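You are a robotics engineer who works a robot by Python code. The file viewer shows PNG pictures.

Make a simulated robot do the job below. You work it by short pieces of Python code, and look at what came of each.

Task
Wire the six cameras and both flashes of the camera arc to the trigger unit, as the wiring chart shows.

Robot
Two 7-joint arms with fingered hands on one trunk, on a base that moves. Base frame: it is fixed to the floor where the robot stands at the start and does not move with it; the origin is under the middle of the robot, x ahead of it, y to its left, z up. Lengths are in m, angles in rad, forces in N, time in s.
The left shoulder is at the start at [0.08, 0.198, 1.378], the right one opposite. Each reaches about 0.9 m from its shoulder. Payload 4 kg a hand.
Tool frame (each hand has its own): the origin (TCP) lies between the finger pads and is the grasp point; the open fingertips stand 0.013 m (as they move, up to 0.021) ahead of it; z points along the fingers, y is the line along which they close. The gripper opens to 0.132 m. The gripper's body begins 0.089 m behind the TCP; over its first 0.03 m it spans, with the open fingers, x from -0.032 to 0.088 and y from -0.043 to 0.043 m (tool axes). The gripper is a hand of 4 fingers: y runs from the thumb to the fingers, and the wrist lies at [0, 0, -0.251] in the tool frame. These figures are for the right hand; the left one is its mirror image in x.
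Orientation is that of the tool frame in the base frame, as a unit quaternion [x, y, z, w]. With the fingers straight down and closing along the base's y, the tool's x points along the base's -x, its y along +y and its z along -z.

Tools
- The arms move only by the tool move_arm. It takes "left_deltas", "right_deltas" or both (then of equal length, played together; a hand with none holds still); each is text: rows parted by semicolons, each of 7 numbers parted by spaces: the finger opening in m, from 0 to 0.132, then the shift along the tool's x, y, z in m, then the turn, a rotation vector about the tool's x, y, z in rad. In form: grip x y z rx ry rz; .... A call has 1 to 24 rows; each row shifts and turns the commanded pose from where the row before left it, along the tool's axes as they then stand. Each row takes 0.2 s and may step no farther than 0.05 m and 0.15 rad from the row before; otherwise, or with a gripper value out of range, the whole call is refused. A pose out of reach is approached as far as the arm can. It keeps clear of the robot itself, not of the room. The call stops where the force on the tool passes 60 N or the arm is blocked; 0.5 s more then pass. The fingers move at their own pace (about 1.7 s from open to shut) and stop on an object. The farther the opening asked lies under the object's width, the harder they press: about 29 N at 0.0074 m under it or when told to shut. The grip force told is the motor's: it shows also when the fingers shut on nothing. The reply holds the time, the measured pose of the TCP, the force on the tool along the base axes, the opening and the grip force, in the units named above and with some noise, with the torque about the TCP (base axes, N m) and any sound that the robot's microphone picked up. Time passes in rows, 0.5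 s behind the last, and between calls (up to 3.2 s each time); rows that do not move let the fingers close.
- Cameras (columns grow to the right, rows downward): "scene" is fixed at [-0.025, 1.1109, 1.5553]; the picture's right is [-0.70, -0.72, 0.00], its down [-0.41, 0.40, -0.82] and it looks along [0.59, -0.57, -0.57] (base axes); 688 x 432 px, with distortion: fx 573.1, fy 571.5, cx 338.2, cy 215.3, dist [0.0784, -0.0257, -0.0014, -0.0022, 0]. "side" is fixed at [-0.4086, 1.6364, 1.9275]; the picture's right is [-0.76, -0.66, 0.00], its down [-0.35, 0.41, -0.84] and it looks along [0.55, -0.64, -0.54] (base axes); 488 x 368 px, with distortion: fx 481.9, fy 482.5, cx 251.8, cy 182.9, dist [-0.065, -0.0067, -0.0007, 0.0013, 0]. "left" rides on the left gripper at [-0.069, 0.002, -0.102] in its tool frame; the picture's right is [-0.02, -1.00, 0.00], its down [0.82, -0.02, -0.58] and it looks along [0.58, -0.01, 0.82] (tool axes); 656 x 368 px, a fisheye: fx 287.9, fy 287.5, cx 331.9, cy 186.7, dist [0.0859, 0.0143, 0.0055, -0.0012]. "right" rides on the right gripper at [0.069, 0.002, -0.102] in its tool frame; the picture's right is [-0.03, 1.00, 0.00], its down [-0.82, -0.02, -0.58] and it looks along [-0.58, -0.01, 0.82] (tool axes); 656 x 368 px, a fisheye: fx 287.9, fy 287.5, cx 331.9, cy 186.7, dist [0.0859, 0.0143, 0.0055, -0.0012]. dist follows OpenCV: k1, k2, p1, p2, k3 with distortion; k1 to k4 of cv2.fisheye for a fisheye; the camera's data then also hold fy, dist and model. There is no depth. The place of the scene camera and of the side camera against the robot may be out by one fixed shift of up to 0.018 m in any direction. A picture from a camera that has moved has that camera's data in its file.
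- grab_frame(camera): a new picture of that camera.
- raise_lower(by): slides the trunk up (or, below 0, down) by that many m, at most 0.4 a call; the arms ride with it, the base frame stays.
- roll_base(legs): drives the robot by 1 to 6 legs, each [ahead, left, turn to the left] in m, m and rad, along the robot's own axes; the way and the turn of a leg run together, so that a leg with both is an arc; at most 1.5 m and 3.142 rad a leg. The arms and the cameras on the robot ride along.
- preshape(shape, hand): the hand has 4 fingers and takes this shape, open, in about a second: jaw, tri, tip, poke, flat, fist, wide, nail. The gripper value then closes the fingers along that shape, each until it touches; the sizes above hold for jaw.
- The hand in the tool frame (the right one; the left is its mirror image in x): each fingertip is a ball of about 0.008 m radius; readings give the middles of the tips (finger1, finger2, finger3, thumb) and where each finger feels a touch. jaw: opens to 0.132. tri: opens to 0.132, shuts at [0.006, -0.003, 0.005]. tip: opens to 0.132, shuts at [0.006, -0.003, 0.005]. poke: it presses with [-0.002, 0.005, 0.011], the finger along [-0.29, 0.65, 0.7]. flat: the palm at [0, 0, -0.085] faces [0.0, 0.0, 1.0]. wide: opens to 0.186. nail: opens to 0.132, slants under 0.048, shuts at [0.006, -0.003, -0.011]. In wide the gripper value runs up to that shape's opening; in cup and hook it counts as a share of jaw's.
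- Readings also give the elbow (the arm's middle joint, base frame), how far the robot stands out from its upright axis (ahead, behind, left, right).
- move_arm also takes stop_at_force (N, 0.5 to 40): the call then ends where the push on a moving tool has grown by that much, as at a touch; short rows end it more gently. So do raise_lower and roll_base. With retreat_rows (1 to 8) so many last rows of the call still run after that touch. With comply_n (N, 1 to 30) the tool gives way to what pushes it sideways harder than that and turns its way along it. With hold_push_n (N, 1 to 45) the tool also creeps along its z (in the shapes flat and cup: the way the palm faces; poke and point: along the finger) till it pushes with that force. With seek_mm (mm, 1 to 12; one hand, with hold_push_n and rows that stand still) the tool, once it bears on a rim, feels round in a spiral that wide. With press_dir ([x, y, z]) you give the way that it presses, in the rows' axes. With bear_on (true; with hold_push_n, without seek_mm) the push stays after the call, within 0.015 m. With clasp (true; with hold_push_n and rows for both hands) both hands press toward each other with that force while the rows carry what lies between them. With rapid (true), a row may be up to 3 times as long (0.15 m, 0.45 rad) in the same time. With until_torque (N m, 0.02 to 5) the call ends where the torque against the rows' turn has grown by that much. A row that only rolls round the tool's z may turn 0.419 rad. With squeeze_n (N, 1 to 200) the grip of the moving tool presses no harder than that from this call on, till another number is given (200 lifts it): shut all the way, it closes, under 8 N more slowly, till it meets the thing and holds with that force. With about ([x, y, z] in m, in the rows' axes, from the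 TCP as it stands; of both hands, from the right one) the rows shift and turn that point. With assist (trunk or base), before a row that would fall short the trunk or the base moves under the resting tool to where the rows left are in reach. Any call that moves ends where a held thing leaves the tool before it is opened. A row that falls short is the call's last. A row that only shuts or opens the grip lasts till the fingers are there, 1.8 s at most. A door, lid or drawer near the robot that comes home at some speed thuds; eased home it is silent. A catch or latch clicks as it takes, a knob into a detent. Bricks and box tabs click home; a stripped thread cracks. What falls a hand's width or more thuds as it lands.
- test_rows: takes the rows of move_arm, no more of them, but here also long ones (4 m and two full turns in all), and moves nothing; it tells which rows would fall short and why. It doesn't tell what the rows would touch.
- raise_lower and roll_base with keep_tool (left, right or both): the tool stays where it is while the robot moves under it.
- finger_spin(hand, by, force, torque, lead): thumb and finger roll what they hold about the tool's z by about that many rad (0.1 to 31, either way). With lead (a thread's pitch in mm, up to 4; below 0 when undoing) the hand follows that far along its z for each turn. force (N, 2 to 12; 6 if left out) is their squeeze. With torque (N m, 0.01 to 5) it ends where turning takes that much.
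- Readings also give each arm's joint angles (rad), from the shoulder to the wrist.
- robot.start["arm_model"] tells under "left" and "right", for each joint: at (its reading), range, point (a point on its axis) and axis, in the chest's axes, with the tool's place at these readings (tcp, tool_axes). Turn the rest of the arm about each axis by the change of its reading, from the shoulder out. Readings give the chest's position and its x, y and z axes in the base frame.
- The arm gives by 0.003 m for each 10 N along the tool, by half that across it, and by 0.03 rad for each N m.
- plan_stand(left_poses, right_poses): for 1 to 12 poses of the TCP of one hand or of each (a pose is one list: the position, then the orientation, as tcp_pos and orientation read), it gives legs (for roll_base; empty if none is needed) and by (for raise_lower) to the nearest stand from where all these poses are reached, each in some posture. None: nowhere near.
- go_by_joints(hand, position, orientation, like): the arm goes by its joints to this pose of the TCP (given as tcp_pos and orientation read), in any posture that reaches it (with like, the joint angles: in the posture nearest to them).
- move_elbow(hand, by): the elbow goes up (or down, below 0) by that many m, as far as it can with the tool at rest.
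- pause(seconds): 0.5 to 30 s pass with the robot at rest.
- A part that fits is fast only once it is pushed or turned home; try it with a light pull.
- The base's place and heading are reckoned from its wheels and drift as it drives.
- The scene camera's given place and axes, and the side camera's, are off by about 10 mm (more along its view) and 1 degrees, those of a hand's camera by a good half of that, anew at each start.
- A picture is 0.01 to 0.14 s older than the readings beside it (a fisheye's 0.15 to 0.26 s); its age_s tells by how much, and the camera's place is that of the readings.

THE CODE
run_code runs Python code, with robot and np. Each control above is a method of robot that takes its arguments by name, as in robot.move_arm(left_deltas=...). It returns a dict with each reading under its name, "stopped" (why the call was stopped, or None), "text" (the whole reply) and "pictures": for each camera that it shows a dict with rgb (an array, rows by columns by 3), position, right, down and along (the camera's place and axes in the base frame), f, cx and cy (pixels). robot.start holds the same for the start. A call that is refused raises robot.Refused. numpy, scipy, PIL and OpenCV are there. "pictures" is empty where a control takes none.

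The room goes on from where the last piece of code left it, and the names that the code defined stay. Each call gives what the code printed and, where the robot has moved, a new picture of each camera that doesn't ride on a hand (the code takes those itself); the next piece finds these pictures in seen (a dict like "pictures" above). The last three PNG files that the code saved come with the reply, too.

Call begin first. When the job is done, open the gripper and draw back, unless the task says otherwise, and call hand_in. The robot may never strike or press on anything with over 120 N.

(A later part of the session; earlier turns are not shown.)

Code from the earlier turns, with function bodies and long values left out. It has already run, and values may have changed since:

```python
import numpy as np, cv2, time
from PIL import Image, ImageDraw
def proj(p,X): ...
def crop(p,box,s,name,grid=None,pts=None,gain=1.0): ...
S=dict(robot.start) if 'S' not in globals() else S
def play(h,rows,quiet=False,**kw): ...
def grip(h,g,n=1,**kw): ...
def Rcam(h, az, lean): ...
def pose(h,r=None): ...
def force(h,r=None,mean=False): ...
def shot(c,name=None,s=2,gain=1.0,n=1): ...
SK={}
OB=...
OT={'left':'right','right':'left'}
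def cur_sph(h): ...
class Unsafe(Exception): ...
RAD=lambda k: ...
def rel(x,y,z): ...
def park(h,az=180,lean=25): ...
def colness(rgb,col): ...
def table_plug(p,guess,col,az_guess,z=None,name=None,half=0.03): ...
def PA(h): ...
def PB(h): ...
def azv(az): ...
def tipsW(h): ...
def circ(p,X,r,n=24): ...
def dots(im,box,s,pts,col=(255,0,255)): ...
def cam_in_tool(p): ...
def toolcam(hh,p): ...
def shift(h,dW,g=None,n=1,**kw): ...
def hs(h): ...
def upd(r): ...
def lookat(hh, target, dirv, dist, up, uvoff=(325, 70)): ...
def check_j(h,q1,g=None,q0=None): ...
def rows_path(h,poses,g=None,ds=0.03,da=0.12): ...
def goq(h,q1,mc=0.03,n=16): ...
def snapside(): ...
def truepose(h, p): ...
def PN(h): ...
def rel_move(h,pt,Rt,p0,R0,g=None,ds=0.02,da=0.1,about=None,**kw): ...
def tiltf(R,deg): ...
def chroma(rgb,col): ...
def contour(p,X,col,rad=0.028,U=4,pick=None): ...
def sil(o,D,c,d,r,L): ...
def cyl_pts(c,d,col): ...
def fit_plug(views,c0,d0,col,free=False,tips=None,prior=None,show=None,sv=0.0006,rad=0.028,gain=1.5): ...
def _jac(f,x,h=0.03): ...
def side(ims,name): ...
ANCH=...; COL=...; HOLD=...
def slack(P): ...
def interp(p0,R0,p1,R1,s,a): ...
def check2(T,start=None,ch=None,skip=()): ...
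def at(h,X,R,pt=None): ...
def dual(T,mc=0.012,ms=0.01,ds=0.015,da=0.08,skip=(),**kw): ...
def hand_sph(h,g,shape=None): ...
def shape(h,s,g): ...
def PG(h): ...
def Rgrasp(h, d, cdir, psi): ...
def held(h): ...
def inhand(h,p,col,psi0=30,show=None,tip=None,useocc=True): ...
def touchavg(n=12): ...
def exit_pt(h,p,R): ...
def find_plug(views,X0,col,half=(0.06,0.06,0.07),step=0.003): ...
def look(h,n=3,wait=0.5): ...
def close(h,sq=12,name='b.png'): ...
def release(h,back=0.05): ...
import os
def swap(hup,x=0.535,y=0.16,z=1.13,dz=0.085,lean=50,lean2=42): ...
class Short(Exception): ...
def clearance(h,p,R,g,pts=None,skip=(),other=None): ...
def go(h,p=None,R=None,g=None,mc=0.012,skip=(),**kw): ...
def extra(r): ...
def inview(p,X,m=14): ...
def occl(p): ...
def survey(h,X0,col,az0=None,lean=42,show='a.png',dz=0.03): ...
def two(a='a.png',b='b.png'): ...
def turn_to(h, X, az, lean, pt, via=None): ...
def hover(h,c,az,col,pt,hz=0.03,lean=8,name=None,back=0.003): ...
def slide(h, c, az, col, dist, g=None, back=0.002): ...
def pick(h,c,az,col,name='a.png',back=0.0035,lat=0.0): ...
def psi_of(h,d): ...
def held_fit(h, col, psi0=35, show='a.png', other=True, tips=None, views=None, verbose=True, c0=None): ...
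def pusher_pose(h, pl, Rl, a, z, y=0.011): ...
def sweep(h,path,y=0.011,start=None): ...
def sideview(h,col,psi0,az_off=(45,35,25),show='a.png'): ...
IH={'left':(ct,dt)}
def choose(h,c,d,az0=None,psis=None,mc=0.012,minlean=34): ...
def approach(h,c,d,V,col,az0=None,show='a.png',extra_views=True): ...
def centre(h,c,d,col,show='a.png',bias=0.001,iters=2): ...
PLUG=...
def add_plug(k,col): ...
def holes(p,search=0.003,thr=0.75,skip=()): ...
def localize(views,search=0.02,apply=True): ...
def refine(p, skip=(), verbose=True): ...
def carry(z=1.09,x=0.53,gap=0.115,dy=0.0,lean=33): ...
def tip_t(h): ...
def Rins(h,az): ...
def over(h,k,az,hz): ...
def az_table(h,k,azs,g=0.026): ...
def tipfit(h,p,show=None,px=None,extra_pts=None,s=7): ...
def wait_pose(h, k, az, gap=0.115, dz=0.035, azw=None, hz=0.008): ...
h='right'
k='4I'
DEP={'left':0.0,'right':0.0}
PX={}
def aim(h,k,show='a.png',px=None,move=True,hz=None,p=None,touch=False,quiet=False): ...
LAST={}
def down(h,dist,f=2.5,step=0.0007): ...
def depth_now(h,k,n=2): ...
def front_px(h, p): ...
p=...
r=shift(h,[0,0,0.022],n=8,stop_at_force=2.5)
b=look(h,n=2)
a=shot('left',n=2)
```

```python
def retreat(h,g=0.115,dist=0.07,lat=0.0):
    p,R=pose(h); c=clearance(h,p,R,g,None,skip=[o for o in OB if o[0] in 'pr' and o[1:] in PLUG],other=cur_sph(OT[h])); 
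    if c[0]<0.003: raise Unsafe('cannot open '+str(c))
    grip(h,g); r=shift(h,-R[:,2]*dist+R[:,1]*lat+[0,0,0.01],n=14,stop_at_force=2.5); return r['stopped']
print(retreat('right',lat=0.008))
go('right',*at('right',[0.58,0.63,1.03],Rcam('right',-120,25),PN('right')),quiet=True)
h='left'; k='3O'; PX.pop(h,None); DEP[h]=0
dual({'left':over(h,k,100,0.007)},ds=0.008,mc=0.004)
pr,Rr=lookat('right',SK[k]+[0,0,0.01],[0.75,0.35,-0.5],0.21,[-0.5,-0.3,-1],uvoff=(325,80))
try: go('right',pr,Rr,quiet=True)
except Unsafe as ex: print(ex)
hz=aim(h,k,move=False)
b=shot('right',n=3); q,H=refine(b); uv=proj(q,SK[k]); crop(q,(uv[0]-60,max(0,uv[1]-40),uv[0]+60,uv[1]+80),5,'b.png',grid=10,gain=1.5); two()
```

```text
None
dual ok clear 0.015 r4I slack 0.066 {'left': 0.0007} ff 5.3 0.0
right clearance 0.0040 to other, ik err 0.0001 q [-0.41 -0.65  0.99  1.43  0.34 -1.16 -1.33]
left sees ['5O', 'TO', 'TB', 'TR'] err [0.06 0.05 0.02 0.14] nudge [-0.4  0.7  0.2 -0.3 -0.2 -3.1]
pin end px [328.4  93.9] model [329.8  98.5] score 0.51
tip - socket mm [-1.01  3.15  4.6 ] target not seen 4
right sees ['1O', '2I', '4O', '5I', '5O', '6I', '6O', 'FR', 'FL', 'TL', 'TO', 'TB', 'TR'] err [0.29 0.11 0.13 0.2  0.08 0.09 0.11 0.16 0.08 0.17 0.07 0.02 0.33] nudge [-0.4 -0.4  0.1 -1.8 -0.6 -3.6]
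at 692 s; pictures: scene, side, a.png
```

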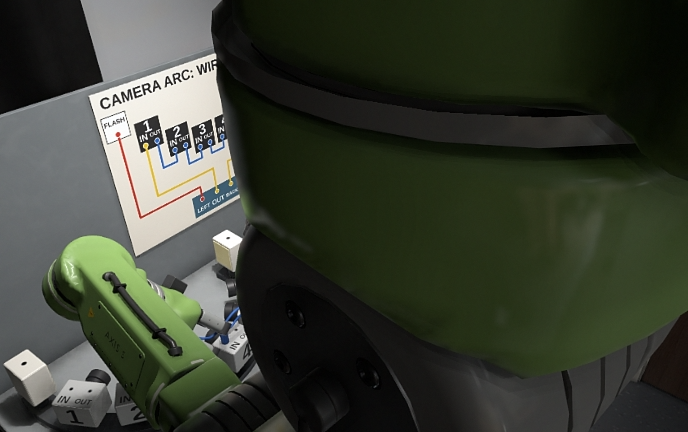

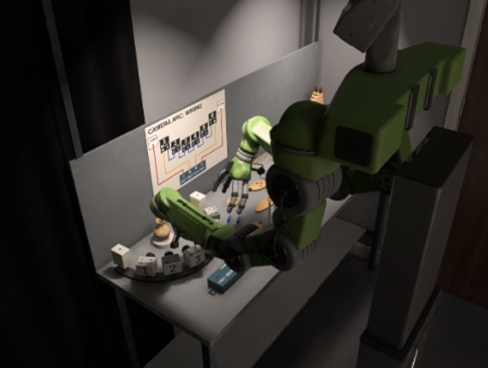

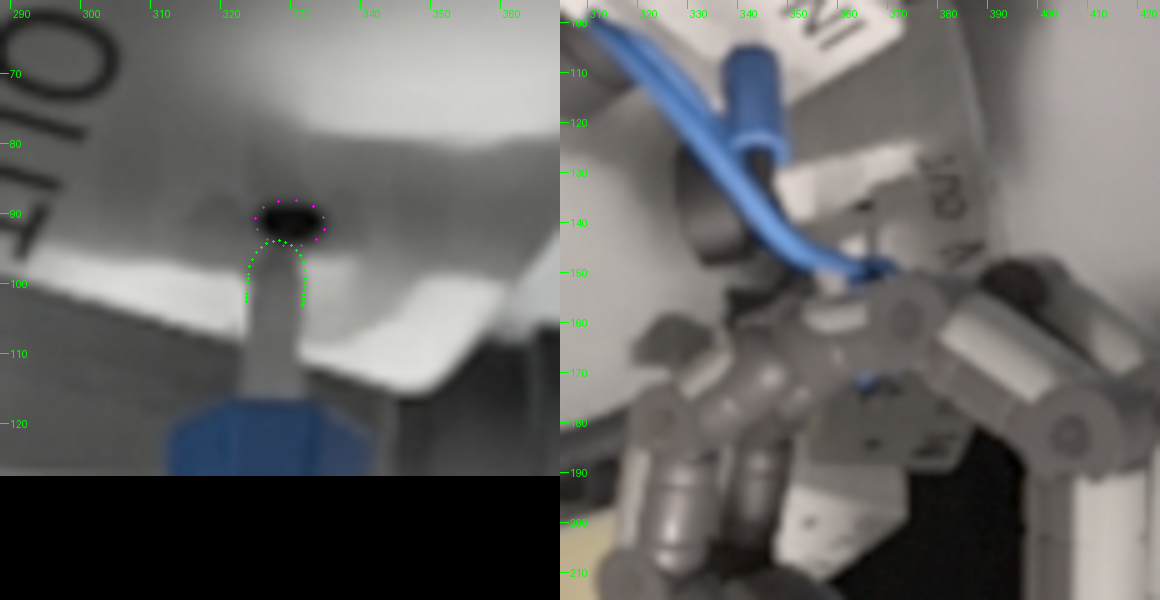

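```python
lib23 = r'''
import io,contextlib
def quietly(f,*a,**k):
    with contextlib.redirect_stdout(io.StringIO()): return f(*a,**k)
def enter(h,k,tries=4):
    for t in range(tries):
        for i in range(5):
            hz=quietly(aim,h,k,move=False,quiet=True); dv=LAST['dv']
            if np.linalg.norm(dv[:2])>0.008: raise Unsafe('too far off')
            if np.linalg.norm(dv[:2])<0.00045 and 0.0008<hz<0.0045: break
            dz=0.0025-hz if not 0.0015<hz<0.0035 else 0
            if dz>0.0005: shift(h,[0,0,dz]); dz=0
            shift(h,[dv[0]*0.85,dv[1]*0.85,dz],n=2,stop_at_force=2.5,quiet=True)
        print('aimed',(-dv*1000).round(2),'after',i)
        down(h,hz+0.0045)
        p=look(h,n=4); z=quietly(aim,h,k,move=False,quiet=True,p=p,show='b.png'); print('tip now',(-LAST['dv']*1000).round(2))
        if z<-0.0028: return True
        off=np.linalg.norm(LAST['dv'][:2])
        quietly(aim,h,k,move=False,quiet=True,p=p,touch=True,show='b.png'); print('touch: depth corr %.4f, off'%DEP[h],(-LAST['dv']*1000).round(2))
        if np.linalg.norm(LAST['dv'][:2])<0.0009:
            down(h,0.006,f=4.0); z=quietly(aim,h,k,move=False,quiet=True,show='b.png'); print('tip now',(-LAST['dv']*1000).round(2))
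            if z<-0.002: return True
        shift(h,[0,0,0.003])
    return False
def depth_now(h,k,n=2):
    p=shot(h,n=n); q,H=refine(p,verbose=False); p0,R0=truepose(h,q); return (p0+R0@tip_t(h))[2]-SK[k][2],p
def front_px(h,p):
    u=int(round(proj(toolcam(h,p),tip_t(h)-IH[h][1]*0.016)[0])); c=chroma(p['rgb'][80:150,u-5:u+6],COL[0]).mean(1); hi=np.percentile(c,85); lo=np.percentile(c,10); th=(lo+hi)/2
    i=np.argmax(c)
    while i>1 and c[i-1]>th: i-=1
    return 80+i-1+(th-c[i-1])/(c[i]-c[i-1])
def push(h,k,fmax=14,slipmax=7,steps=32,show='b.png'):
    f0=front_px(h,shot(h,n=2)); snap=False; log=[]; why='steps'; side_=np.zeros(2)
    for i in range(steps):
        r=play(h,[[0,*(pose(h)[1].T@[side_[0],side_[1],-0.001]),0,0,0]]+[[0,0,0,0,0,0,0]]*3,quiet=True)
        F=force(h,mean=True); p=shot(h,n=2); sl=front_px(h,p)-f0; s_='heard' in r['text']
        side_=np.clip(F[:2]*0.00012,-0.0003,0.0003)*(np.abs(F[:2])>1.2)
        if s_: print([l for l in r['text'].split('\n') if 'heard' in l]); snap=True
        log.append('%.1f/%.1f%s'%(F[2],sl,'*' if s_ else ''))
        if r['stopped']: why=r['stopped']; break
        if F[2]>(fmax if not snap else min(fmax,13)): why='force'; break
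        if sl>slipmax: why='slip'; break
        if not held(h): why='lost'; break
    print('push',' '.join(log),'|',why,'snap',snap,'F',F.round(1),'ff',S[h+'_finger_force'],'depth %.4f'%depth_now(h,k)[0],S.get(h+'_touch'))
    crop(p,(250,60,390,210),3.2,show,grid=20,gain=1.8)
    return snap,why,F
def unload(h):
    for i in range(4):
        upd(robot.pause(seconds=0.6)); F=force(h,mean=True)
        if F[2]<2: break
        shift(h,[F[0]*0.0003,F[1]*0.0003,(F[2]-1)*0.00045],n=2)
def letgo(h,k):
    unload(h); grip(h,0.016); grip(h,0.026); HOLD[h]=None; add_plug(k,COL[0]); ANCH[0]=SK[k].copy() if HOLD[OT[h]] else None
    r=shift(h,[0,0,0.022],n=8,stop_at_force=2.5); return r['stopped']
'''
open('lib23.py','w').write(lib23); exec(lib23)
PX[h]=(328.3,95.7)
if enter(h,k): res=push(h,k)
two()
```

```text
aimed [0.06 0.31 3.16] after 2
down: stopped in row 11 (l F [0.8 0.1 0.7] ff 5.5 True
tip now [-0.53 -0.36 -2.29]
touch: depth corr -0.0036, off [-0.89  2.34 -0.  ]
aimed [-0.34 -0.02  2.41] after 3
down: stopped in row 6 (le F [-0.2  0.2  0.1] ff 5.5 True
tip now [0.11 0.39 0.81]
touch: depth corr -0.0023, off [ 0.23 -0.56 -0.  ]
down: stopped in row 5 (le F [-0.1  0.8  1.4] ff 4.5 True
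tip now [-0.29 -0.72 -0.89]
aimed [ 0.14 -0.13  2.36] after 2
down: stopped in row 8 (le F [0.2 0.  0.6] ff 4.9 True
tip now [-0.33 -0.39 -0.65]
touch: depth corr -0.0033, off [-0.43  0.37 -0.  ]
down: stopped in row 6 (le F [0.1 0.3 1.2] ff 5.4 True
tip now [ 0.2   0.04 -0.18]
aimed [-0.2   0.19  2.42] after 0
down: stopped in row 7 (le F [0.3 0.4 0.6] ff 5.9 True
tip now [-0.34  0.64 -0.04]
touch: depth corr -0.0034, off [-0.35  0.69 -0.  ]
down: stopped in row 6 (le F [0.  0.3 2. ] ff 10.1 True
tip now [ 0.14  0.35 -0.85]
at 726 s; pictures: scene, side, a.png
```

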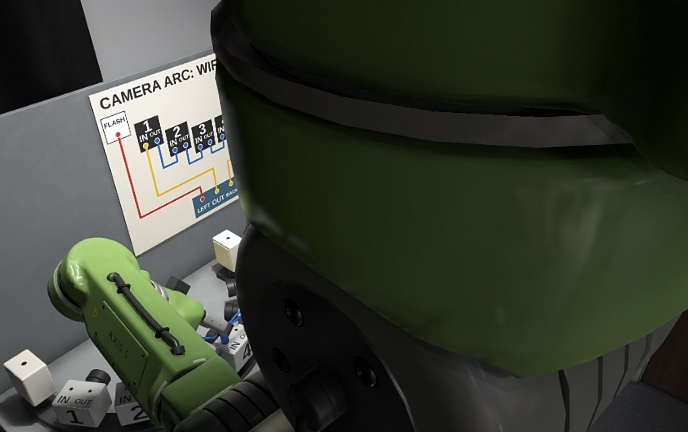

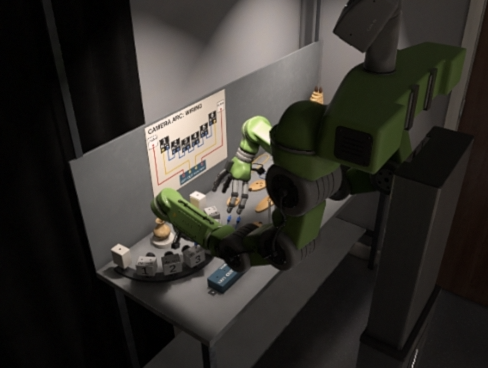

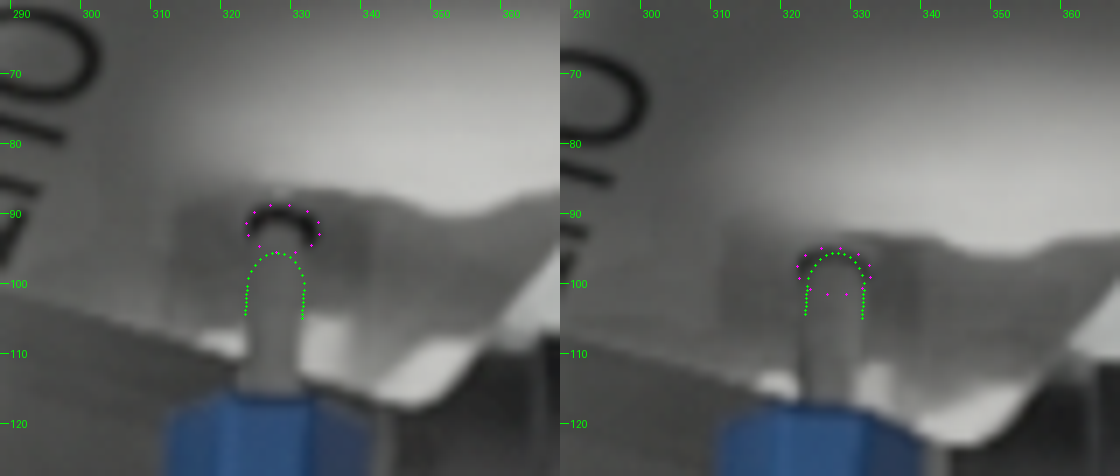

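```python
DEP[h]=0.0; PX[h]=(328.3,93.5)
aim(h,k,move=False,quiet=True)
down(h,0.011,f=5.5); z=aim(h,k,move=False,quiet=True,show='c.png')
if z<-0.004: res=push(h,k)
side([Image.open(x) for x in ('a.png','c.png','b.png') if os.path.exists(x)],'a.png')
for x in ('b.png','c.png'):
    if os.path.exists(x): os.remove(x)
```

```text
pin end px [328.3  93.5] model [329.8  98.5] score 0.42
tip - socket mm [ 0.21 -1.27 -1.28] target not seen 4
down: stopped in row 10 (l F [0.3 0.5 1.4] ff 5.6 True
pin end px [328.3  93.5] model [329.8  98.5] score 0.38
tip - socket mm [ 0.32 -1.77 -4.04] target not seen 4
push 3.1/1.0 3.9/1.0 5.0/1.2 6.8/1.4 8.2/2.0 9.0/2.2 10.3/2.4 11.9/3.2 11.9/3.4 13.6/3.8 13.8/3.9 15.1/4.8 | force snap False F [-0.4 -2.  15.1] ff 12.6 depth -0.0061 [[-0.0203, 0.0059, -0.0084], None, None, [-0.0198, -0.0066, -0.0085]]
at 741 s; pictures: scene, side, a.png
```

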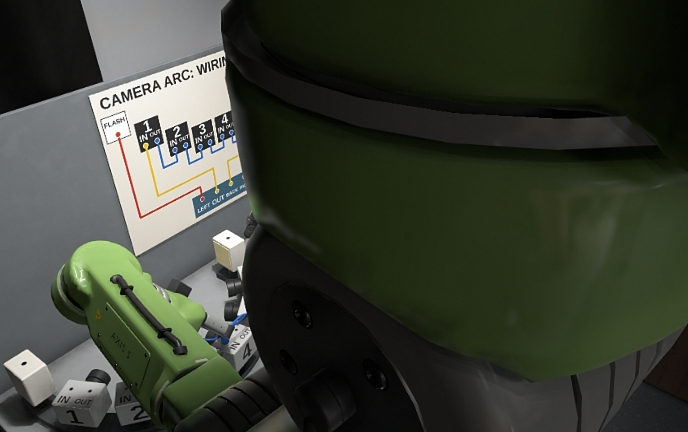

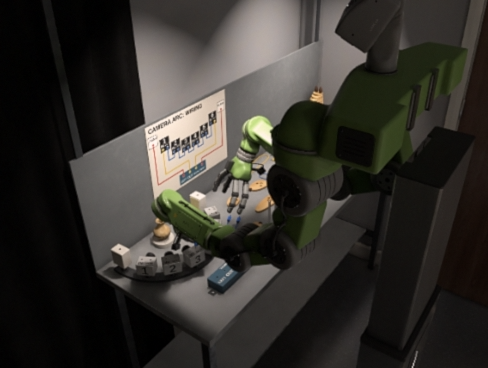

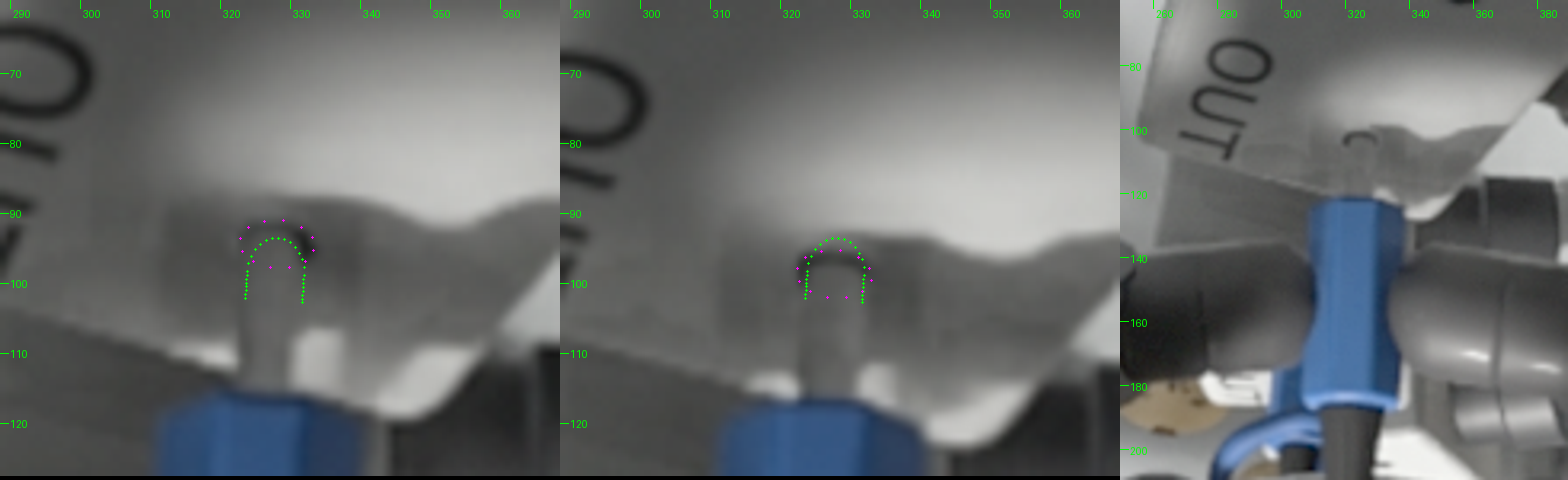

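```python
import os
import inspect
open('all1.txt','w').write(''.join('#### lib%s\n'%i+open(f'lib{i}.py').read() for i in ['','2','3','6','7','8']))
open('all2.txt','w').write(''.join('#### lib%s\n'%i+open(f'lib{i}.py').read() for i in ['9','12','13','14'])+open('lib10.py').read()[:900])
open('all3.txt','w').write(''.join('#### lib%s\n'%i+open(f'lib{i}.py').read() for i in ['18','19','20'])+open('lib21.py').read()[:700])
```

```text
at 741 s; pictures: none, as the robot has not moved
```

View /workdir/runs/start0/all1.txt

```text
     1	#### lib
     2	
     3	import numpy as np, cv2, time
     4	from PIL import Image, ImageDraw
     5	from scipy.spatial.transform import Rotation as Rot
     6	np.set_printoptions(precision=4, suppress=True, linewidth=160)
     7	def Kmat(p): return np.array([[p['f'],0,p['cx']],[0,p.get('fy',p['f']),p['cy']],[0,0,1.]])
     8	def camR(p): return np.array([p['right'],p['down'],p['along']]).T
     9	def ray_c(p,uv):
    10	    uv=np.array(uv,float).reshape(-1,2)
    11	    if p.get('model')=='fisheye':
    12	        x=(uv[:,0]-p['cx'])/p['f']; y=(uv[:,1]-p['cy'])/p['fy']
    13	        rd=np.hypot(x,y); th=rd.copy(); k=p['dist']
    14	        for i in range(20):
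    15	            f=th*(1+k[0]*th**2+k[1]*th**4+k[2]*th**6+k[3]*th**8)-rd
    16	            df=1+3*k[0]*th**2+5*k[1]*th**4+7*k[2]*th**6+9*k[3]*th**8
    17	            th=th-f/df
    18	        s=np.sin(th)/np.maximum(rd,1e-9)
    19	        return np.stack([x*s,y*s,np.cos(th)],1)
    20	    n=cv2.undistortPoints(uv.reshape(-1,1,2),Kmat(p),np.array(p['dist'],float)).reshape(-1,2)
    21	    d=np.c_[n,np.ones(len(n))]
    22	    return d/np.linalg.norm(d,axis=1,keepdims=True)
    23	def ray(p,uv):
    24	    d=ray_c(p,uv)@camR(p).T
    25	    return d[0] if np.ndim(uv)==1 else d
    26	def proj_c(p,c):
    27	    if p.get('model')=='fisheye':
    28	        r=np.hypot(c[:,0],c[:,1]); th=np.arctan2(r,c[:,2]); k=p['dist']
    29	        rd=th*(1+k[0]*th**2+k[1]*th**4+k[2]*th**6+k[3]*th**8)
    30	        s=rd/np.maximum(r,1e-12)
    31	        return np.stack([p['cx']+p['f']*c[:,0]*s,p['cy']+p['fy']*c[:,1]*s],1)
    32	    x=c[:,0]/c[:,2]; y=c[:,1]/c[:,2]; k1,k2,p1,p2,k3=p['dist']; r2=x*x+y*y
    33	    a=1+k1*r2+k2*r2**2+k3*r2**3
    34	    xd=x*a+2*p1*x*y+p2*(r2+2*x*x); yd=y*a+p1*(r2+2*y*y)+2*p2*x*y
    35	    return np.stack([p['cx']+p['f']*xd,p['cy']+p['fy']*yd],1)
    36	def proj(p,X):
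    37	    X=np.array(X,float); c=(X.reshape(-1,3)-p['position'])@camR(p)
    38	    uv=proj_c(p,c)
    39	    return uv[0] if X.ndim==1 else uv
    40	def onz(p,uv,z):
    41	    d=np.atleast_2d(ray(p,uv)); o=np.array(p['position'])
    42	    X=o+d*((z-o[2])/d[:,2])[:,None]
    43	    return X[0] if np.ndim(uv)==1 else X
    44	def tri(obs):
    45	    A=np.zeros((3,3)); b=np.zeros(3)
    46	    for p,uv in obs:
    47	        d=ray(p,uv); M=np.eye(3)-np.outer(d,d); A+=M; b+=M@np.array(p['position'])
    48	    X=np.linalg.solve(A,b)
    49	    return X,[float(np.round(np.linalg.norm(proj(p,X)-np.array(uv)),2)) for p,uv in obs]
    50	def crop(p,box,s,name,grid=None,pts=None,gain=1.0):
    51	    rgb=p['rgb'] if isinstance(p,dict) else p
    52	    if gain!=1.0: rgb=(255*(rgb/255.)**(1/gain)).astype(np.uint8)
    53	    x0,y0,x1,y1=[int(v) for v in box]
    54	    im=Image.fromarray(rgb).crop((x0,y0,x1,y1)).resize((int((x1-x0)*s),int((y1-y0)*s)),Image.BICUBIC)
    55	    d=ImageDraw.Draw(im)
    56	    if grid:
    57	        for x in range((x0//grid+1)*grid,x1,grid):
    58	            X=(x-x0+.5)*s; d.line([X,0,X,8],fill=(0,255,0)); d.text((X+2,8),str(x),fill=(0,255,0))
    59	        for y in range((y0//grid+1)*grid,y1,grid):
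    60	            Y=(y-y0+.5)*s; d.line([0,Y,8,Y],fill=(0,255,0)); d.text((10,Y-5),str(y),fill=(0,255,0))
    61	    if pts is not None:
    62	        for u,v in pts:
    63	            X=(u-x0+.5)*s; Y=(v-y0+.5)*s
    64	            d.line([X-5,Y,X+5,Y],fill=(255,0,255)); d.line([X,Y-5,X,Y+5],fill=(255,0,255))
    65	    if name: im.save(name)
    66	    return im
    67	def ortho(p,xr,yr,z,res=0.001,name=None,grid=0.05,pts=None,gain=1.0):
    68	    # top view: picture up = +x, left = +y
    69	    xs=np.arange(xr[1],xr[0],-res); ys=np.arange(yr[1],yr[0],-res)
    70	    XX,YY=np.meshgrid(xs,ys,indexing='ij')
    71	    P=np.stack([XX.ravel(),YY.ravel(),np.full(XX.size,z)],1)
    72	    uv=proj(p,P); c=(P-p['position'])@camR(p); uv[c[:,2]<0.3*np.linalg.norm(c,axis=1)]=-10
    73	    m=uv.reshape(len(xs),len(ys),2).astype(np.float32)
    74	    o=cv2.remap(p['rgb'],m[...,0],m[...,1],cv2.INTER_CUBIC)
    75	    if gain!=1.0: o=(255*(o/255.)**(1/gain)).astype(np.uint8)
    76	    im=Image.fromarray(o); d=ImageDraw.Draw(im)
    77	    if grid:
    78	        for x in np.arange(np.ceil(xr[0]/grid)*grid,xr[1],grid):
    79	            Y=(xr[1]-x)/res; d.line([0,Y,8,Y],fill=(0,255,0)); d.text((10,Y-5),'%.3f'%x,fill=(0,255,0))
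    80	            for y in np.arange(np.ceil(yr[0]/grid)*grid,yr[1],grid):
    81	                X=(yr[1]-y)/res; d.point([X,Y],fill=(0,255,0)); d.line([X-1,Y,X+1,Y],fill=(0,255,0)); d.line([X,Y-1,X,Y+1],fill=(0,255,0))
    82	        for y in np.arange(np.ceil(yr[0]/grid)*grid,yr[1],grid):
    83	            X=(yr[1]-y)/res; d.line([X,0,X,8],fill=(0,255,0)); d.text((X+2,8),'%.3f'%y,fill=(0,255,0))
    84	    if pts is not None:
    85	        for q in pts:
    86	            X=(yr[1]-q[1])/res; Y=(xr[1]-q[0])/res
    87	            d.line([X-5,Y,X+5,Y],fill=(255,0,255)); d.line([X,Y-5,X,Y+5],fill=(255,0,255))
    88	    if name: im.save(name)
    89	    return im
    90	#### lib2
    91	
    92	S=dict(robot.start) if 'S' not in globals() else S
    93	GR={'left':0.132,'right':0.132} if 'GR' not in globals() else GR
    94	def upd(r):
    95	    global S
    96	    if 'left_tcp_pos' in r: S={**S,**{k:v for k,v in r.items() if k!='pictures'}}
    97	    return r
    98	def pose(h,r=None):
    99	    r=r or S
   100	    return np.array(r[h+'_tcp_pos'],float), Rot.from_quat(r[h+'_orientation']).as_matrix()
   101	def rv(R): return Rot.from_matrix(R).as_rotvec()
   102	def Rv(v): return Rot.from_rotvec(v).as_matrix()
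   103	def quat(R): return [float(x) for x in Rot.from_matrix(R).as_quat()]
   104	def fmt(rows): return '; '.join(' '.join('%.6f'%v for v in r) for r in rows)
   105	def rows_between(p0,R0,p1,R1,g,ds=0.03,da=0.12,n=None,about=None):
   106	    w=rv(R0.T@R1); a=np.zeros(3) if about is None else np.array(about)
   107	    q0=p0+R0@a; q1=p1+R1@a
   108	    if n is None: n=max(1,int(np.ceil((np.linalg.norm(q1-q0)+np.linalg.norm(a)*np.linalg.norm(w))/ds)),int(np.ceil(np.linalg.norm(w)/da)))
   109	    rows=[]; pp=p0; Rp=R0
   110	    for i in range(1,n+1):
   111	        s=i/n; R=R0@Rv(w*s); p=q0+(q1-q0)*s-R@a
   112	        rows.append([g,*(Rp.T@(p-pp)),*(w/n)]); pp=p; Rp=R
   113	    return rows
   114	def status(h,r=None):
   115	    r=r or S
   116	    p,R=pose(h,r)
   117	    print(h,'t',r['t'],'p',p,'z',R[:,2].round(3),'y',R[:,1].round(3),'F',r[h+'_wrist_force'],'w',r[h+'_gripper_width'],'ff',r[h+'_finger_force'],'stop',r.get('stopped'))
   118	def extra(r):
   119	    known=('t:','left_','right_','trunk','robot x','stands','chest')
   120	    for l in r['text'].split('\n'):
   121	        if l.strip() and not l.startswith(known): print('   >>',l)
   122	def play(h,rows,quiet=False,**kw):
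   123	    for i in range(0,len(rows),24):
   124	        r=upd(robot.move_arm(**{h+'_deltas':fmt(rows[i:i+24])},**kw))
   125	        GR[h]=rows[min(i+23,len(rows)-1)][0]
   126	        if not quiet: extra(r)
   127	        if r['stopped']:
   128	            if not quiet: print('STOPPED',r['stopped'])
   129	            break
   130	    return r
   131	def goto(h,p=None,R=None,g=None,ds=0.03,da=0.12,fix=0,quiet=False,about=None,**kw):
   132	    p0,R0=pose(h); p=p0 if p is None else np.array(p,float); R=R0 if R is None else R
   133	    g=GR[h] if g is None else g
   134	    r=play(h,rows_between(p0,R0,p,R,g,ds,da,about=about),quiet=quiet,**kw)
   135	    for i in range(fix):
   136	        if r['stopped']: break
   137	        p0,R0=pose(h)
   138	        if np.linalg.norm(p-p0)>0.0007 or np.linalg.norm(rv(R0.T@R))>0.006:
   139	            r=play(h,rows_between(p0,R0,p,R,g,ds,da),quiet=quiet,**kw)
   140	    p0,R0=pose(h)
   141	    if not quiet or np.linalg.norm(p-p0)>0.005: print(h,'err',(p0-p).round(4),'ang %.3f'%np.linalg.norm(rv(R0.T@R)),'F',S[h+'_wrist_force'],'w',S[h+'_gripper_width'])
   142	    return r
   143	def grip(h,g,n=1,**kw):
   144	    return play(h,[[g,0,0,0,0,0,0]]*n,**kw)
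   145	def shot(c,name=None,s=2,gain=1.0):
   146	    p=robot.grab_frame(camera=c)['pictures'][c]
   147	    if name:
   148	        H,W=p['rgb'].shape[:2]; crop(p,(0,0,W,H),s,name,grid=50,gain=gain)
   149	    return p
   150	def test(h,p,R,g=None):
   151	    p0,R0=pose(h); g=GR[h] if g is None else g
   152	    w=rv(R0.T@R)
   153	    rows=rows_between(p0,R0,np.array(p,float),R,g,n=8)
   154	    return robot.test_rows(**{h+'_deltas':fmt(rows)})
   155	#### lib3
   156	
   157	from scipy.optimize import least_squares
   158	AM=robot.start['arm_model']
   159	def chest(r=None):
   160	    r=r or S
   161	    A=np.array(r['chest axes'],float).T
   162	    u,s,vt=np.linalg.svd(A)
   163	    return np.array(r['chest position'],float),u@vt
   164	def _rot(a,t):
   165	    c,s=np.cos(t),np.sin(t); x,y,z=a; C=1-c
   166	    return np.array([[c+x*x*C,x*y*C-z*s,x*z*C+y*s],[y*x*C+z*s,c+y*y*C,y*z*C-x*s],[z*x*C-y*s,z*y*C+x*s,c+z*z*C]])
   167	_AM={}
   168	for h in AM:
   169	    m=AM[h]; ax=np.array(m['axis'],float); ax/=np.linalg.norm(ax,axis=1,keepdims=True)
   170	    u,s,vt=np.linalg.svd(np.array(m['tool_axes'],float).T)
   171	    _AM[h]=(np.array(m['at']),np.array(m['point']),ax,np.array(m['tcp']),u@vt,np.array(m['range']))
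   172	def fk(h,q,ch=None):
   173	    at,pt,ax,tcp,TA,rg=_AM[h]
   174	    R=np.eye(3); t=np.zeros(3); pts=[]; axs=[]
   175	    for i in range(7):
   176	        pts.append(R@pt[i]+t); axs.append(R@ax[i])
   177	        Ri=_rot(ax[i],q[i]-at[i]); t=t+R@(pt[i]-Ri@pt[i]); R=R@Ri
   178	    p=R@tcp+t; Rt=R@TA; pts=np.array(pts); axs=np.array(axs)
   179	    if ch is not None:
   180	        c,A=ch; return A@p+c,A@Rt,pts@A.T+c,axs@A.T
   181	    return p,Rt,pts,axs
   182	def ik(h,p,R,q0,ch,it=60,margin=0.04):
   183	    rg=_AM[h][5]; q=np.array(q0,float); lo=rg[:,0]+margin; hi=rg[:,1]-margin
   184	    for k in range(it):
   185	        pp,RR,pts,axs=fk(h,q,ch)
   186	        e=np.r_[p-pp,0.3*rv(R@RR.T)]
   187	        if np.linalg.norm(e)<2e-4: return q,np.linalg.norm(e)
   188	        J=np.r_[np.cross(axs,pp-pts).T,0.3*axs.T]
   189	        act=np.ones(7)
   190	        for _ in range(3):
   191	            Ja=J*act; dq=Ja.T@np.linalg.solve(Ja@Ja.T+2e-4*np.eye(6),e)
   192	            bad=((q<=lo+1e-6)&(dq<0))|((q>=hi-1e-6)&(dq>0))
   193	            if not bad.any(): break
   194	            act[bad]=0
   195	        m=np.abs(dq).max()
   196	        if m>0.4: dq*=0.4/m
   197	        q=np.clip(q+dq,lo,hi)
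   198	    return q,np.linalg.norm(e)
   199	def ik_all(h,p,R,ch,n=30,seed=0,margin=0.04):
   200	    rg=_AM[h][5]; rs=np.random.RandomState(seed); out=[]
   201	    for k in range(n):
   202	        q0=rg[:,0]+(rg[:,1]-rg[:,0])*rs.uniform(0.1,0.9,7)
   203	        q,e=ik(h,p,R,q0,ch,margin=margin)
   204	        if e<5e-4: out.append(q)
   205	    return out
   206	def jq(h): return np.array(S[h+'_joint angles'],float)
   207	def Rtool(zdir,ydir):
   208	    z=np.array(zdir,float); z/=np.linalg.norm(z); y=np.array(ydir,float); y-=z*(y@z); y/=np.linalg.norm(y)
   209	    return np.array([np.cross(y,z),y,z]).T
   210	CS={'left':-1.,'right':1.}
   211	def Rcam(h,az,lean):
   212	    # camera side of the hand toward azimuth az (deg); wrist leans toward the camera side by lean (deg; below 0: away)
   213	    a=np.radians(az); l=np.radians(lean); c=np.array([np.cos(a),np.sin(a),0]); up=np.array([0,0,1.])
   214	    z=-up*np.cos(l)-c*np.sin(l); cs=c*np.cos(l)-up*np.sin(l); x=CS[h]*cs
   215	    return np.array([x,np.cross(z,x),z]).T
   216	#### lib6
   217	
   218	def patch(p,X,half=0.016,res=0.0003,col=False):
   219	    n=int(half/res); g=np.arange(-n,n+1)*res
   220	    XX,YY=np.meshgrid(-g,-g,indexing='ij')
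   221	    P=np.stack([X[0]+XX.ravel(),X[1]+YY.ravel(),np.full(XX.size,X[2])],1)
   222	    m=proj(p,P).reshape(len(g),len(g),2).astype(np.float32)
   223	    src=p['rgb'].astype(np.float32) if col else p['rgb'].astype(np.float32).mean(2)
   224	    return cv2.remap(src,m[...,0],m[...,1],cv2.INTER_CUBIC,borderMode=cv2.BORDER_CONSTANT),n
   225	def find_hole(p,X,rad,search=0.008,res=0.0003):
   226	    c=(np.array(X)-p['position'])@camR(p)
   227	    if c[2]<0.3*np.linalg.norm(c): return None
   228	    uv=proj(p,X)
   229	    if not(6<uv[0]<650 and 6<uv[1]<362): return None
   230	    ro=rad+0.003
   231	    im,n=patch(p,X,search+ro+0.001,res)
   232	    k=int(ro/res); g=np.arange(-k,k+1)*res; rr=np.hypot(*np.meshgrid(g,g))
   233	    px=np.linalg.norm(c)/288
   234	    T=(1/(1+np.exp(-(rr-rad)/(0.45*px)))).astype(np.float32)
   235	    M=cv2.matchTemplate(im,T,cv2.TM_CCOEFF_NORMED)
   236	    i,j=np.unravel_index(np.argmax(M),M.shape)
   237	    if i in(0,M.shape[0]-1) or j in(0,M.shape[1]-1): return None
   238	    di=0.5*(M[i-1,j]-M[i+1,j])/(M[i-1,j]-2*M[i,j]+M[i+1,j]); dj=0.5*(M[i,j-1]-M[i,j+1])/(M[i,j-1]-2*M[i,j]+M[i,j+1])
   239	    w=im[i:i+2*k+1,j:j+2*k+1]
   240	    con=w[rr>rad+0.0015].mean()-w[rr<rad*0.6].mean()
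   241	    Y=np.array([X[0]-(i+di+k-n)*res,X[1]-(j+dj+k-n)*res,X[2]])
   242	    return proj(p,Y),float(M[i,j]),float(con),Y
   243	RAD=lambda k: 0.0031 if k in('FL','FR','TL','TR') else 0.0022
   244	#### lib7
   245	
   246	def nudge(p,d):
   247	    q=dict(p); R=Rv(d[3:6])@camR(p); q['position']=p['position']+d[:3]; q['right'],q['down'],q['along']=R.T
   248	    return q
   249	#### lib8
   250	
   251	ZT=0.8205
   252	def build_ob():
   253	    OB['table']=('box',np.array([0.635,0.25,ZT-0.02]),np.array([0.243,0.76,0.02]),0)
   254	    OB['panel']=('box',np.array([0.887,0.25,1.0]),np.array([0.012,0.76,0.32]),0)
   255	    OB['wall']=('box',np.array([0.5,-0.72,1.0]),np.array([1,0.1,1]),0)
   256	    OB['rod1']=('cyl',(0.4824,0.5604),0.006,1.015); OB['rod2']=('cyl',(0.4588,0.5612),0.006,1.015)
   257	    OB['stand']=('box',np.array([0.471,0.560,ZT]),np.array([0.04,0.066,0.014]),0)
   258	    OB['horse']=('cyl',(0.84,-0.41),0.08,1.07)
   259	    OB['cone1']=('cyl',(0.548,0.619),0.01,ZT+0.035); OB['cone2']=('cyl',(0.805,-0.07),0.01,ZT+0.035)
   260	    OB['vase']=('cyl',(0.806,0.757),0.03,0.916)
   261	    for n in '123456':
   262	        i,o=SK[n+'I'],SK[n+'O']; m=(i+o)/2; t=(o-i)[:2]; t/=np.linalg.norm(t); out=np.array([t[1],-t[0]])
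   263	        c=m[:2]+out*0.0055
   264	        OB['cam'+n]=('box',np.array([*c,m[2]-0.04]),np.array([0.0278,0.0208,0.04]),np.arctan2(t[1],t[0]))
   265	    for n in ('FL','FR'): OB[n]=('box',SK[n]-[0,0,0.05],np.array([0.028,0.018,0.05]),0)
   266	    m=(SK['TL']+SK['TR'])/2
   267	    OB['trig']=('box',m+[-0.007,0,-0.02],np.array([0.031,0.079,0.02]),0)
   268	def rel(x,y,z):
   269	    b=base(); return np.array([b[0]+x,b[1]+y,z])
   270	def park(h,az=180,lean=25):
   271	    s=1 if h=='left' else -1
   272	    return go(h,rel(0.47,s*0.24,1.14),Rcam(h,az,lean),quiet=True)
   273	
```

View /workdir/runs/start0/all2.txt

```text
     1	#### lib9
     2	
     3	from scipy import ndimage as ndi
     4	def colness(rgb,col):
     5	    f=rgb.astype(np.float32); R,G,B=f[...,0],f[...,1],f[...,2]; s=f.sum(-1)/3+25
     6	    if col=='blue': return (B-R)/s
     7	    if col=='red': return (R-1.6*G+0.6*B-0.35*np.abs(G-B))/s
     8	    if col=='yellow': return (np.minimum(R,G)-B-1.0*np.maximum(R-G-0.1*R,0))/s
     9	THR={'blue':0.35,'red':0.35,'yellow':0.42}
    10	PR={'blue':0.0055,'yellow':0.0055,'red':0.0065}
    11	def table_plug(p,guess,col,az_guess,z=None,name=None,half=0.03):
    12	    z=ZT+PR[col] if z is None else z; res=0.00025
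    13	    X=np.array([guess[0],guess[1],z]); im,n=patch(p,X,half,res,col=True); im=np.clip(im,0,255)
    14	    c=colness(im,col); m=(c>THR[col]).astype(np.uint8)
    15	    m=ndi.binary_fill_holes(cv2.morphologyEx(m,cv2.MORPH_CLOSE,np.ones((5,5),np.uint8))).astype(np.uint8)
    16	    m=cv2.morphologyEx(m,cv2.MORPH_OPEN,cv2.getStructuringElement(cv2.MORPH_ELLIPSE,(25,25)))
    17	    lab,nl=ndi.label(m); best=None
    18	    for l in range(1,nl+1):
    19	        ij=np.argwhere(lab==l); d=np.linalg.norm(ij.mean(0)-n)
    20	        if len(ij)*res*res>0.00008 and(best is None or d<best[0]): best=(d,ij)
    21	    ij=best[1]; P=X[:2]-(ij-n)*res; cen=P.mean(0); w,v=np.linalg.eigh(np.cov((P-cen).T)); d=v[:,1]
    22	    if d@[np.cos(np.radians(az_guess)),np.sin(np.radians(az_guess))]<0: d=-d
    23	    az=np.degrees(np.arctan2(d[1],d[0])); L=np.ptp((P-cen)@d); Wd=np.ptp((P-cen)@v[:,0])
    24	    if name:
    25	        o=im.astype(np.uint8).copy(); e=np.zeros_like(m); e[tuple(ij.T)]=1; e=e-cv2.erode(e,np.ones((3,3),np.uint8)); o[e>0]=(255,0,255)
    26	        Image.fromarray(o).resize((o.shape[1]*2,o.shape[0]*2)).save(name)
    27	    print('plug',cen.round(4),'az %.1f L %.4f W %.4f'%(az,L,Wd))
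    28	    return np.array([*cen,z]),az
    29	def PA(h): return np.array([CS[h]*0.018,0,0.005])
    30	def PB(h): return np.array([-CS[h]*0.018,0,0.005])
    31	def azv(az): return np.array([np.cos(np.radians(az)),np.sin(np.radians(az)),0])
    32	def tipsW(h):
    33	    p,R=pose(h); return np.array(S[h+'_fingertips'])@R.T+p
    34	def circ(p,X,r,n=24):
    35	    d=X-p['position']; d/=np.linalg.norm(d); u=np.cross(d,[0.3,0.5,0.8]); u/=np.linalg.norm(u); v=np.cross(d,u)
    36	    t=np.linspace(0,2*np.pi,n,endpoint=False); return proj(p,X+r*(np.outer(np.cos(t),u)+np.outer(np.sin(t),v)))
    37	def dots(im,box,s,pts,col=(255,0,255)):
    38	    d=ImageDraw.Draw(im)
    39	    for u,v in pts:
    40	        X=(u-int(box[0])+.5)*s; Y=(v-int(box[1])+.5)*s; d.ellipse([X-1,Y-1,X+1,Y+1],fill=col)
    41	    return im
    42	#### lib12
    43	
    44	def hand_sph(h,g,shape=None):
    45	    shape=shape or SHP[h]
    46	    s=CS[h]; g=max(g,0.008); o=g/2+0.008; f=min(g/0.132,1.); L=[]
    47	    for x in (-0.018,0.018):
    48	        for sy in (-1,1):
    49	            if shape=='nail' and g<0.05: k=[[o,-0.011],[o+0.021,-0.016],[0.054+(o-0.012)*0.7,-0.044],[0.033,-0.087]]
    50	            else: k=[[o,0.005],[0.026+f*0.047,-0.0115-0.004*f],[0.043+f*0.025,-0.043-0.004*f],[0.033,-0.087]]
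    51	            k=[np.array([x,sy*a,b]) for a,b in k]
    52	            L+=[[*k[0],0.009],[*(k[0]+k[1])/2,0.0085],[*k[1],0.0105],[*(k[1]+k[2])/2,0.0105],[*k[2],0.013],[*(2*k[2]+k[3])/3,0.013],[*(k[2]+2*k[3])/3,0.013]]
    53	    for x in (-0.012,0.012):
    54	        for y in (-0.024,0,0.024):
    55	            for z in (-0.108,-0.125): L.append([x,y,z,0.025])
    56	    L+=[[s*0.076,0,-0.112,0.018],[s*0.05,0,-0.125,0.016],[s*0.065,0,-0.14,0.018]]
    57	    L+=[[0,0,z,0.037] for z in (-0.15,-0.18,-0.21)]+[[0,0,-0.251,0.05]]
    58	    return np.array(L)
    59	if 'SHP' not in globals(): SHP={'left':'jaw','right':'jaw'}
    60	def shape(h,s,g):
    61	    if S[h+'_shape']!=s: upd(robot.preshape(shape=s,hand=h)); GR[h]=0.132
    62	    SHP[h]=s; grip(h,g); grip(h,g,n=2)
    63	def PG(h): return PN(h) if SHP[h]=='nail' else PAe[h]
    64	def Rgrasp(h,d,cdir,psi):
    65	    # tool orientation with the plug axis d at psi (deg) toward the camera side; cdir: rough direction of the camera side
    66	    d=np.array(d,float); d/=np.linalg.norm(d); n=np.array(cdir,float); n-=d*(n@d); n/=np.linalg.norm(n); s=np.radians(psi)
    67	    z=d*np.cos(s)-n*np.sin(s); cs=d*np.sin(s)+n*np.cos(s); x=CS[h]*cs
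    68	    return np.array([x,np.cross(z,x),z]).T
    69	def held(h):
    70	    t=S.get(h+'_touch'); tp=np.array(S[h+'_fingertips'])
    71	    return t is not None and t[0] is not None and t[3] is not None and tp[0,1]-tp[3,1]>0.0165
    72	#### lib13
    73	
    74	CL.update(blue=0.19,yellow=0.385,red=0.445)
    75	SG={'left':1,'right':-1}
    76	def exit_pt(h,p,R):
    77	    if HOLD[h]: return p+R@(PB(h)+[0,0,-0.016]),0.04
    78	    return None,0
    79	def find_plug(views,X0,col,half=(0.06,0.06,0.07),step=0.003):
    80	    g=[np.arange(-a,a+1e-9,step)+x for a,x in zip(half,X0)]; P=np.stack(np.meshgrid(*g,indexing='ij'),-1).reshape(-1,3); P=P[P[:,2]>ZT+0.03]; sc=np.full(len(P),9.)
    81	    for p in views:
    82	        m=(colness(p['rgb'],col)>THR[col]).astype(np.uint8); dt=ndi.distance_transform_edt(cv2.morphologyEx(m,cv2.MORPH_CLOSE,np.ones((3,3),np.uint8)))
    83	        uv=proj(p,P); v=ndi.map_coordinates(dt,[uv[:,1],uv[:,0]],order=1,cval=0)*np.linalg.norm(P-p['position'],axis=1)/290
    84	        sc=np.minimum(sc,np.minimum(v,0.0065))
    85	    m=sc.max(); Q=P[sc>0.75*m]; b=P[np.argmax(sc)]; Q=Q[np.linalg.norm(Q-b,axis=1)<0.025]
    86	    print('found',Q.mean(0),'thick %.4f'%m,len(Q))
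    87	    if m<0.003: raise Unsafe('no plug found')
    88	    return Q.mean(0)
    89	def look(h,n=3,wait=0.5):
    90	    upd(robot.pause(seconds=wait)); return shot(h,n=n)
    91	def survey(h,X0,col,az0=None,lean=42,show='a.png',dz=0.0):
    92	    az0=SG[h]*90 if az0 is None else az0; V=[]; X0=np.array(X0,float)
    93	    for da in (-SG[h]*30,SG[h]*45):
    94	        for so in (0.10,0.13,0.16):
    95	            try:
    96	                go(h,*at(h,X0+azv(az0+da)*so+[0,0,dz],Rcam(h,az0+da,lean),PN(h)),quiet=True); V.append(look(h)); break
    97	            except Unsafe as ex: print(ex)
    98	    X=find_plug(V,X0,col)
    99	    c,d,info=fit_plug(V,X,[0,0,-1],col,show=show); print(c,d,info)
   100	    return c,d,V
   101	def choose(h,c,d,az0=None,psis=(35,),mc=0.012):
   102	    az0=SG[h]*90 if az0 is None else az0; out=[]
   103	    for psi in psis:
   104	        for da in (0,15,-15,30,-30,45,-45,60):
   105	            R=Rgrasp(h,d,azv(az0+SG[h]*da)+[0,0,0],psi); n_=np.cross(R[:,1],d)*CS[h]; tgt=c-d*BACK[COL[0]]
   106	            p1,_=at(h,tgt+n_*0.055,R,PN(h)); p2,_=at(h,tgt,R,PN(h))
   107	            c1=check(h,p1,R)
   108	            if c1[2]>0.001 or c1[0]<mc: continue
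   109	            c2=check(h,p2,R,start=(p1,R,c1[3]))
   110	            if c2[2]>0.001 or c2[0]<mc: continue
   111	            rg=_AM[h][5]; qm=min(np.min(c2[3][4:]-rg[4:,0]),np.min(rg[4:,1]-c2[3][4:]))
   112	            out.append((min(c2[0],0.03)-abs(da)*0.0002-(psi-35)*0.001+min(qm,0.3)*0.03,da,psi,R,n_,c2[0]))
   113	        if out: break
   114	    if not out: raise Unsafe('no grasp')
   115	    b=max(out,key=lambda x:x[0]); print('grasp da',b[1],'psi',b[2],'z',b[3][:,2].round(2),'clear %.3f'%b[5]); return b[3],b[4]
   116	BACK={'blue':0.004,'yellow':0.004,'red':0.004}
   117	def approach(h,c,d,V,col,az0=None,show='a.png',bias=0.0):
   118	    R,n_=choose(h,c,d,az0,psis=(35,40,45)); bk=BACK[col]
   119	    go(h,*at(h,c-d*bk+n_*0.055,R,PN(h)),quiet=True); V=V+[look(h)]
   120	    # two close side views, turned about the plug's axis
   121	    for ang in (50,-50):
   122	        Q=Rv(d*np.radians(ang)); done=False
   123	        for sc in (1,0.7):
   124	            Q=Rv(d*np.radians(ang*sc))
   125	            try: go(h,*at(h,c-d*bk+Q@n_*0.06,Q@R,PN(h)),quiet=True); V.append(look(h)); done=True
   126	            except Unsafe as ex: pass
   127	            if done: break
   128	    go(h,*at(h,c-d*bk+n_*0.055,R,PN(h)),quiet=True); V.append(look(h))
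   129	    c,d,info=fit_plug(V,c,d,col); print(c,d,info)
   130	    R=Rgrasp(h,d,n_,np.degrees(np.arccos(R[:,2]@d))); n_=np.cross(R[:,1],d)*CS[h]
   131	    p0,R0=truepose(h,V[-1]); p0=p0+np.array(info['off'][-1])*0.001
   132	    rel_move(h,*at(h,c-d*bk+n_*bias,R,PN(h)),p0,R0,ds=0.006)
   133	    V.append(look(h,wait=0.8))
   134	    c2,d2,info=fit_plug(V[-1:],c,d,col,show=show,prior=lambda cc,dd:np.r_[(cc-c)@n_/0.0002,(dd-d)@n_/0.02])
   135	    p0,R0=truepose(h,V[-1]); dv=c2-d2*bk+n_*bias-(p0+R0@PN(h)); print('left to do: y %.4f axial %.4f n %.4f'%(dv@R[:,1],dv@d,dv@n_),info['med'])
   136	    dv=dv-n_*(dv@n_)*0.5
   137	    if np.linalg.norm(dv)>0.006: raise Unsafe('plug moved')
   138	    if np.linalg.norm(dv)>0.0005: shift(h,dv)
   139	    return c2,d2,n_
   140	def close(h,sq=12,name='b.png'):
   141	    grip(h,0.0,n=1,squeeze_n=5); grip(h,0.0,n=3); grip(h,0.0,n=4,squeeze_n=sq)
   142	    ok=held(h); print('held',ok,'ff',S[h+'_finger_force'])
   143	    if ok: HOLD[h]='nail2'; touchavg(8)
   144	    p=shot(h,n=2); crop(p,(250,60,390,260),3,name,grid=20,gain=1.7); return p
   145	def release(h,back=0.05):
   146	    assert held(OT[h]) and S[OT[h]+'_finger_force']>4,'other hand does not hold'
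   147	    grip(h,0.018); grip(h,0.04); HOLD[h]=None
   148	    p,R=pose(h); go(h,p+azv(SG[h]*90)*back-R[:,2]*0.015,quiet=True,ds=0.01); grip(h,0.03)
   149	#### lib14
   150	
   151	class Short(Exception): pass
   152	_clear0=clearance if '_clear0' not in globals() else _clear0
   153	def clearance(h,p,R,g,pts=None,skip=(),other=None):
   154	    c=_clear0(h,p,R,g,pts,skip,other)
   155	    if pts is not None:
   156	        cc,A=CH[0] or chest(); e=A.T@(pts[2]-cc)
   157	        if e[0]<0.03:
   158	            m=abs(e[1])-0.170+0.012
   159	            if m<c[0] and m<0.012: c=(m,'trunk')
   160	    return c
   161	CH=[None]
   162	def go(h,p=None,R=None,g=None,mc=0.012,skip=(),**kw):
   163	    p0,R0=pose(h); p=p0 if p is None else np.array(p,float); R=R0 if R is None else R
   164	    c,k,e,q=check(h,p,R,g,skip=skip,about=kw.get('about'))
   165	    if c<mc or e>0.003: raise Unsafe('%s clearance %.4f to %s, ik err %.4f q %s'%(h,c,k,e,q.round(2)))
   166	    r=goto(h,p,R,g,**kw)
   167	    if r['stopped'] and not kw.get('stop_at_force'): raise Short(r['stopped'])
   168	    if np.linalg.norm(pose(h)[0]-p)>0.008 and not kw.get('stop_at_force'): raise Short('fell short '+r['text'][-300:])
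   169	    return r
   170	
   171	if 'DIM' not in globals(): DIM={'blue':[0.006,0.024,0.014],'yellow':[0.006,0.024,0.014],'red':[0.007,0.024,0.014]}
   172	def chroma(rgb,col):
   173	    f=rgb.astype(np.float32); R,G,B=f[...,0],f[...,1],f[...,2]
   174	    if col=='blue': return B-R
   175	    if col=='red': return R-(G+B)/2
   176	    if col=='yellow': return (R+G)/2-B
   177	def contour(p,X,col,rad=0.028,U=4,pick=None):
   178	    uv=proj(p,X); dist=np.linalg.norm(X-p['position']); ppm=290/dist; k=int(rad*ppm)+6
   179	    x0,y0=max(int(uv[0])-k,0),max(int(uv[1])-k,0); x1,y1=min(int(uv[0])+k,656),min(int(uv[1])+k,368)
   180	    if x1-x0<8 or y1-y0<8: return None
   181	    sub=cv2.resize(p['rgb'][y0:y1,x0:x1].astype(np.float32),None,fx=U,fy=U,interpolation=cv2.INTER_CUBIC)
   182	    sub=np.clip(sub,0,255); c=colness(sub,col); m=(c>THR[col]).astype(np.uint8)
   183	    ko=max(3,int(0.0055*ppm*U)|1); el=cv2.getStructuringElement(cv2.MORPH_ELLIPSE,(ko,ko))
   184	    kc=max(3,int(0.002*ppm*U)|1); m=cv2.morp
```

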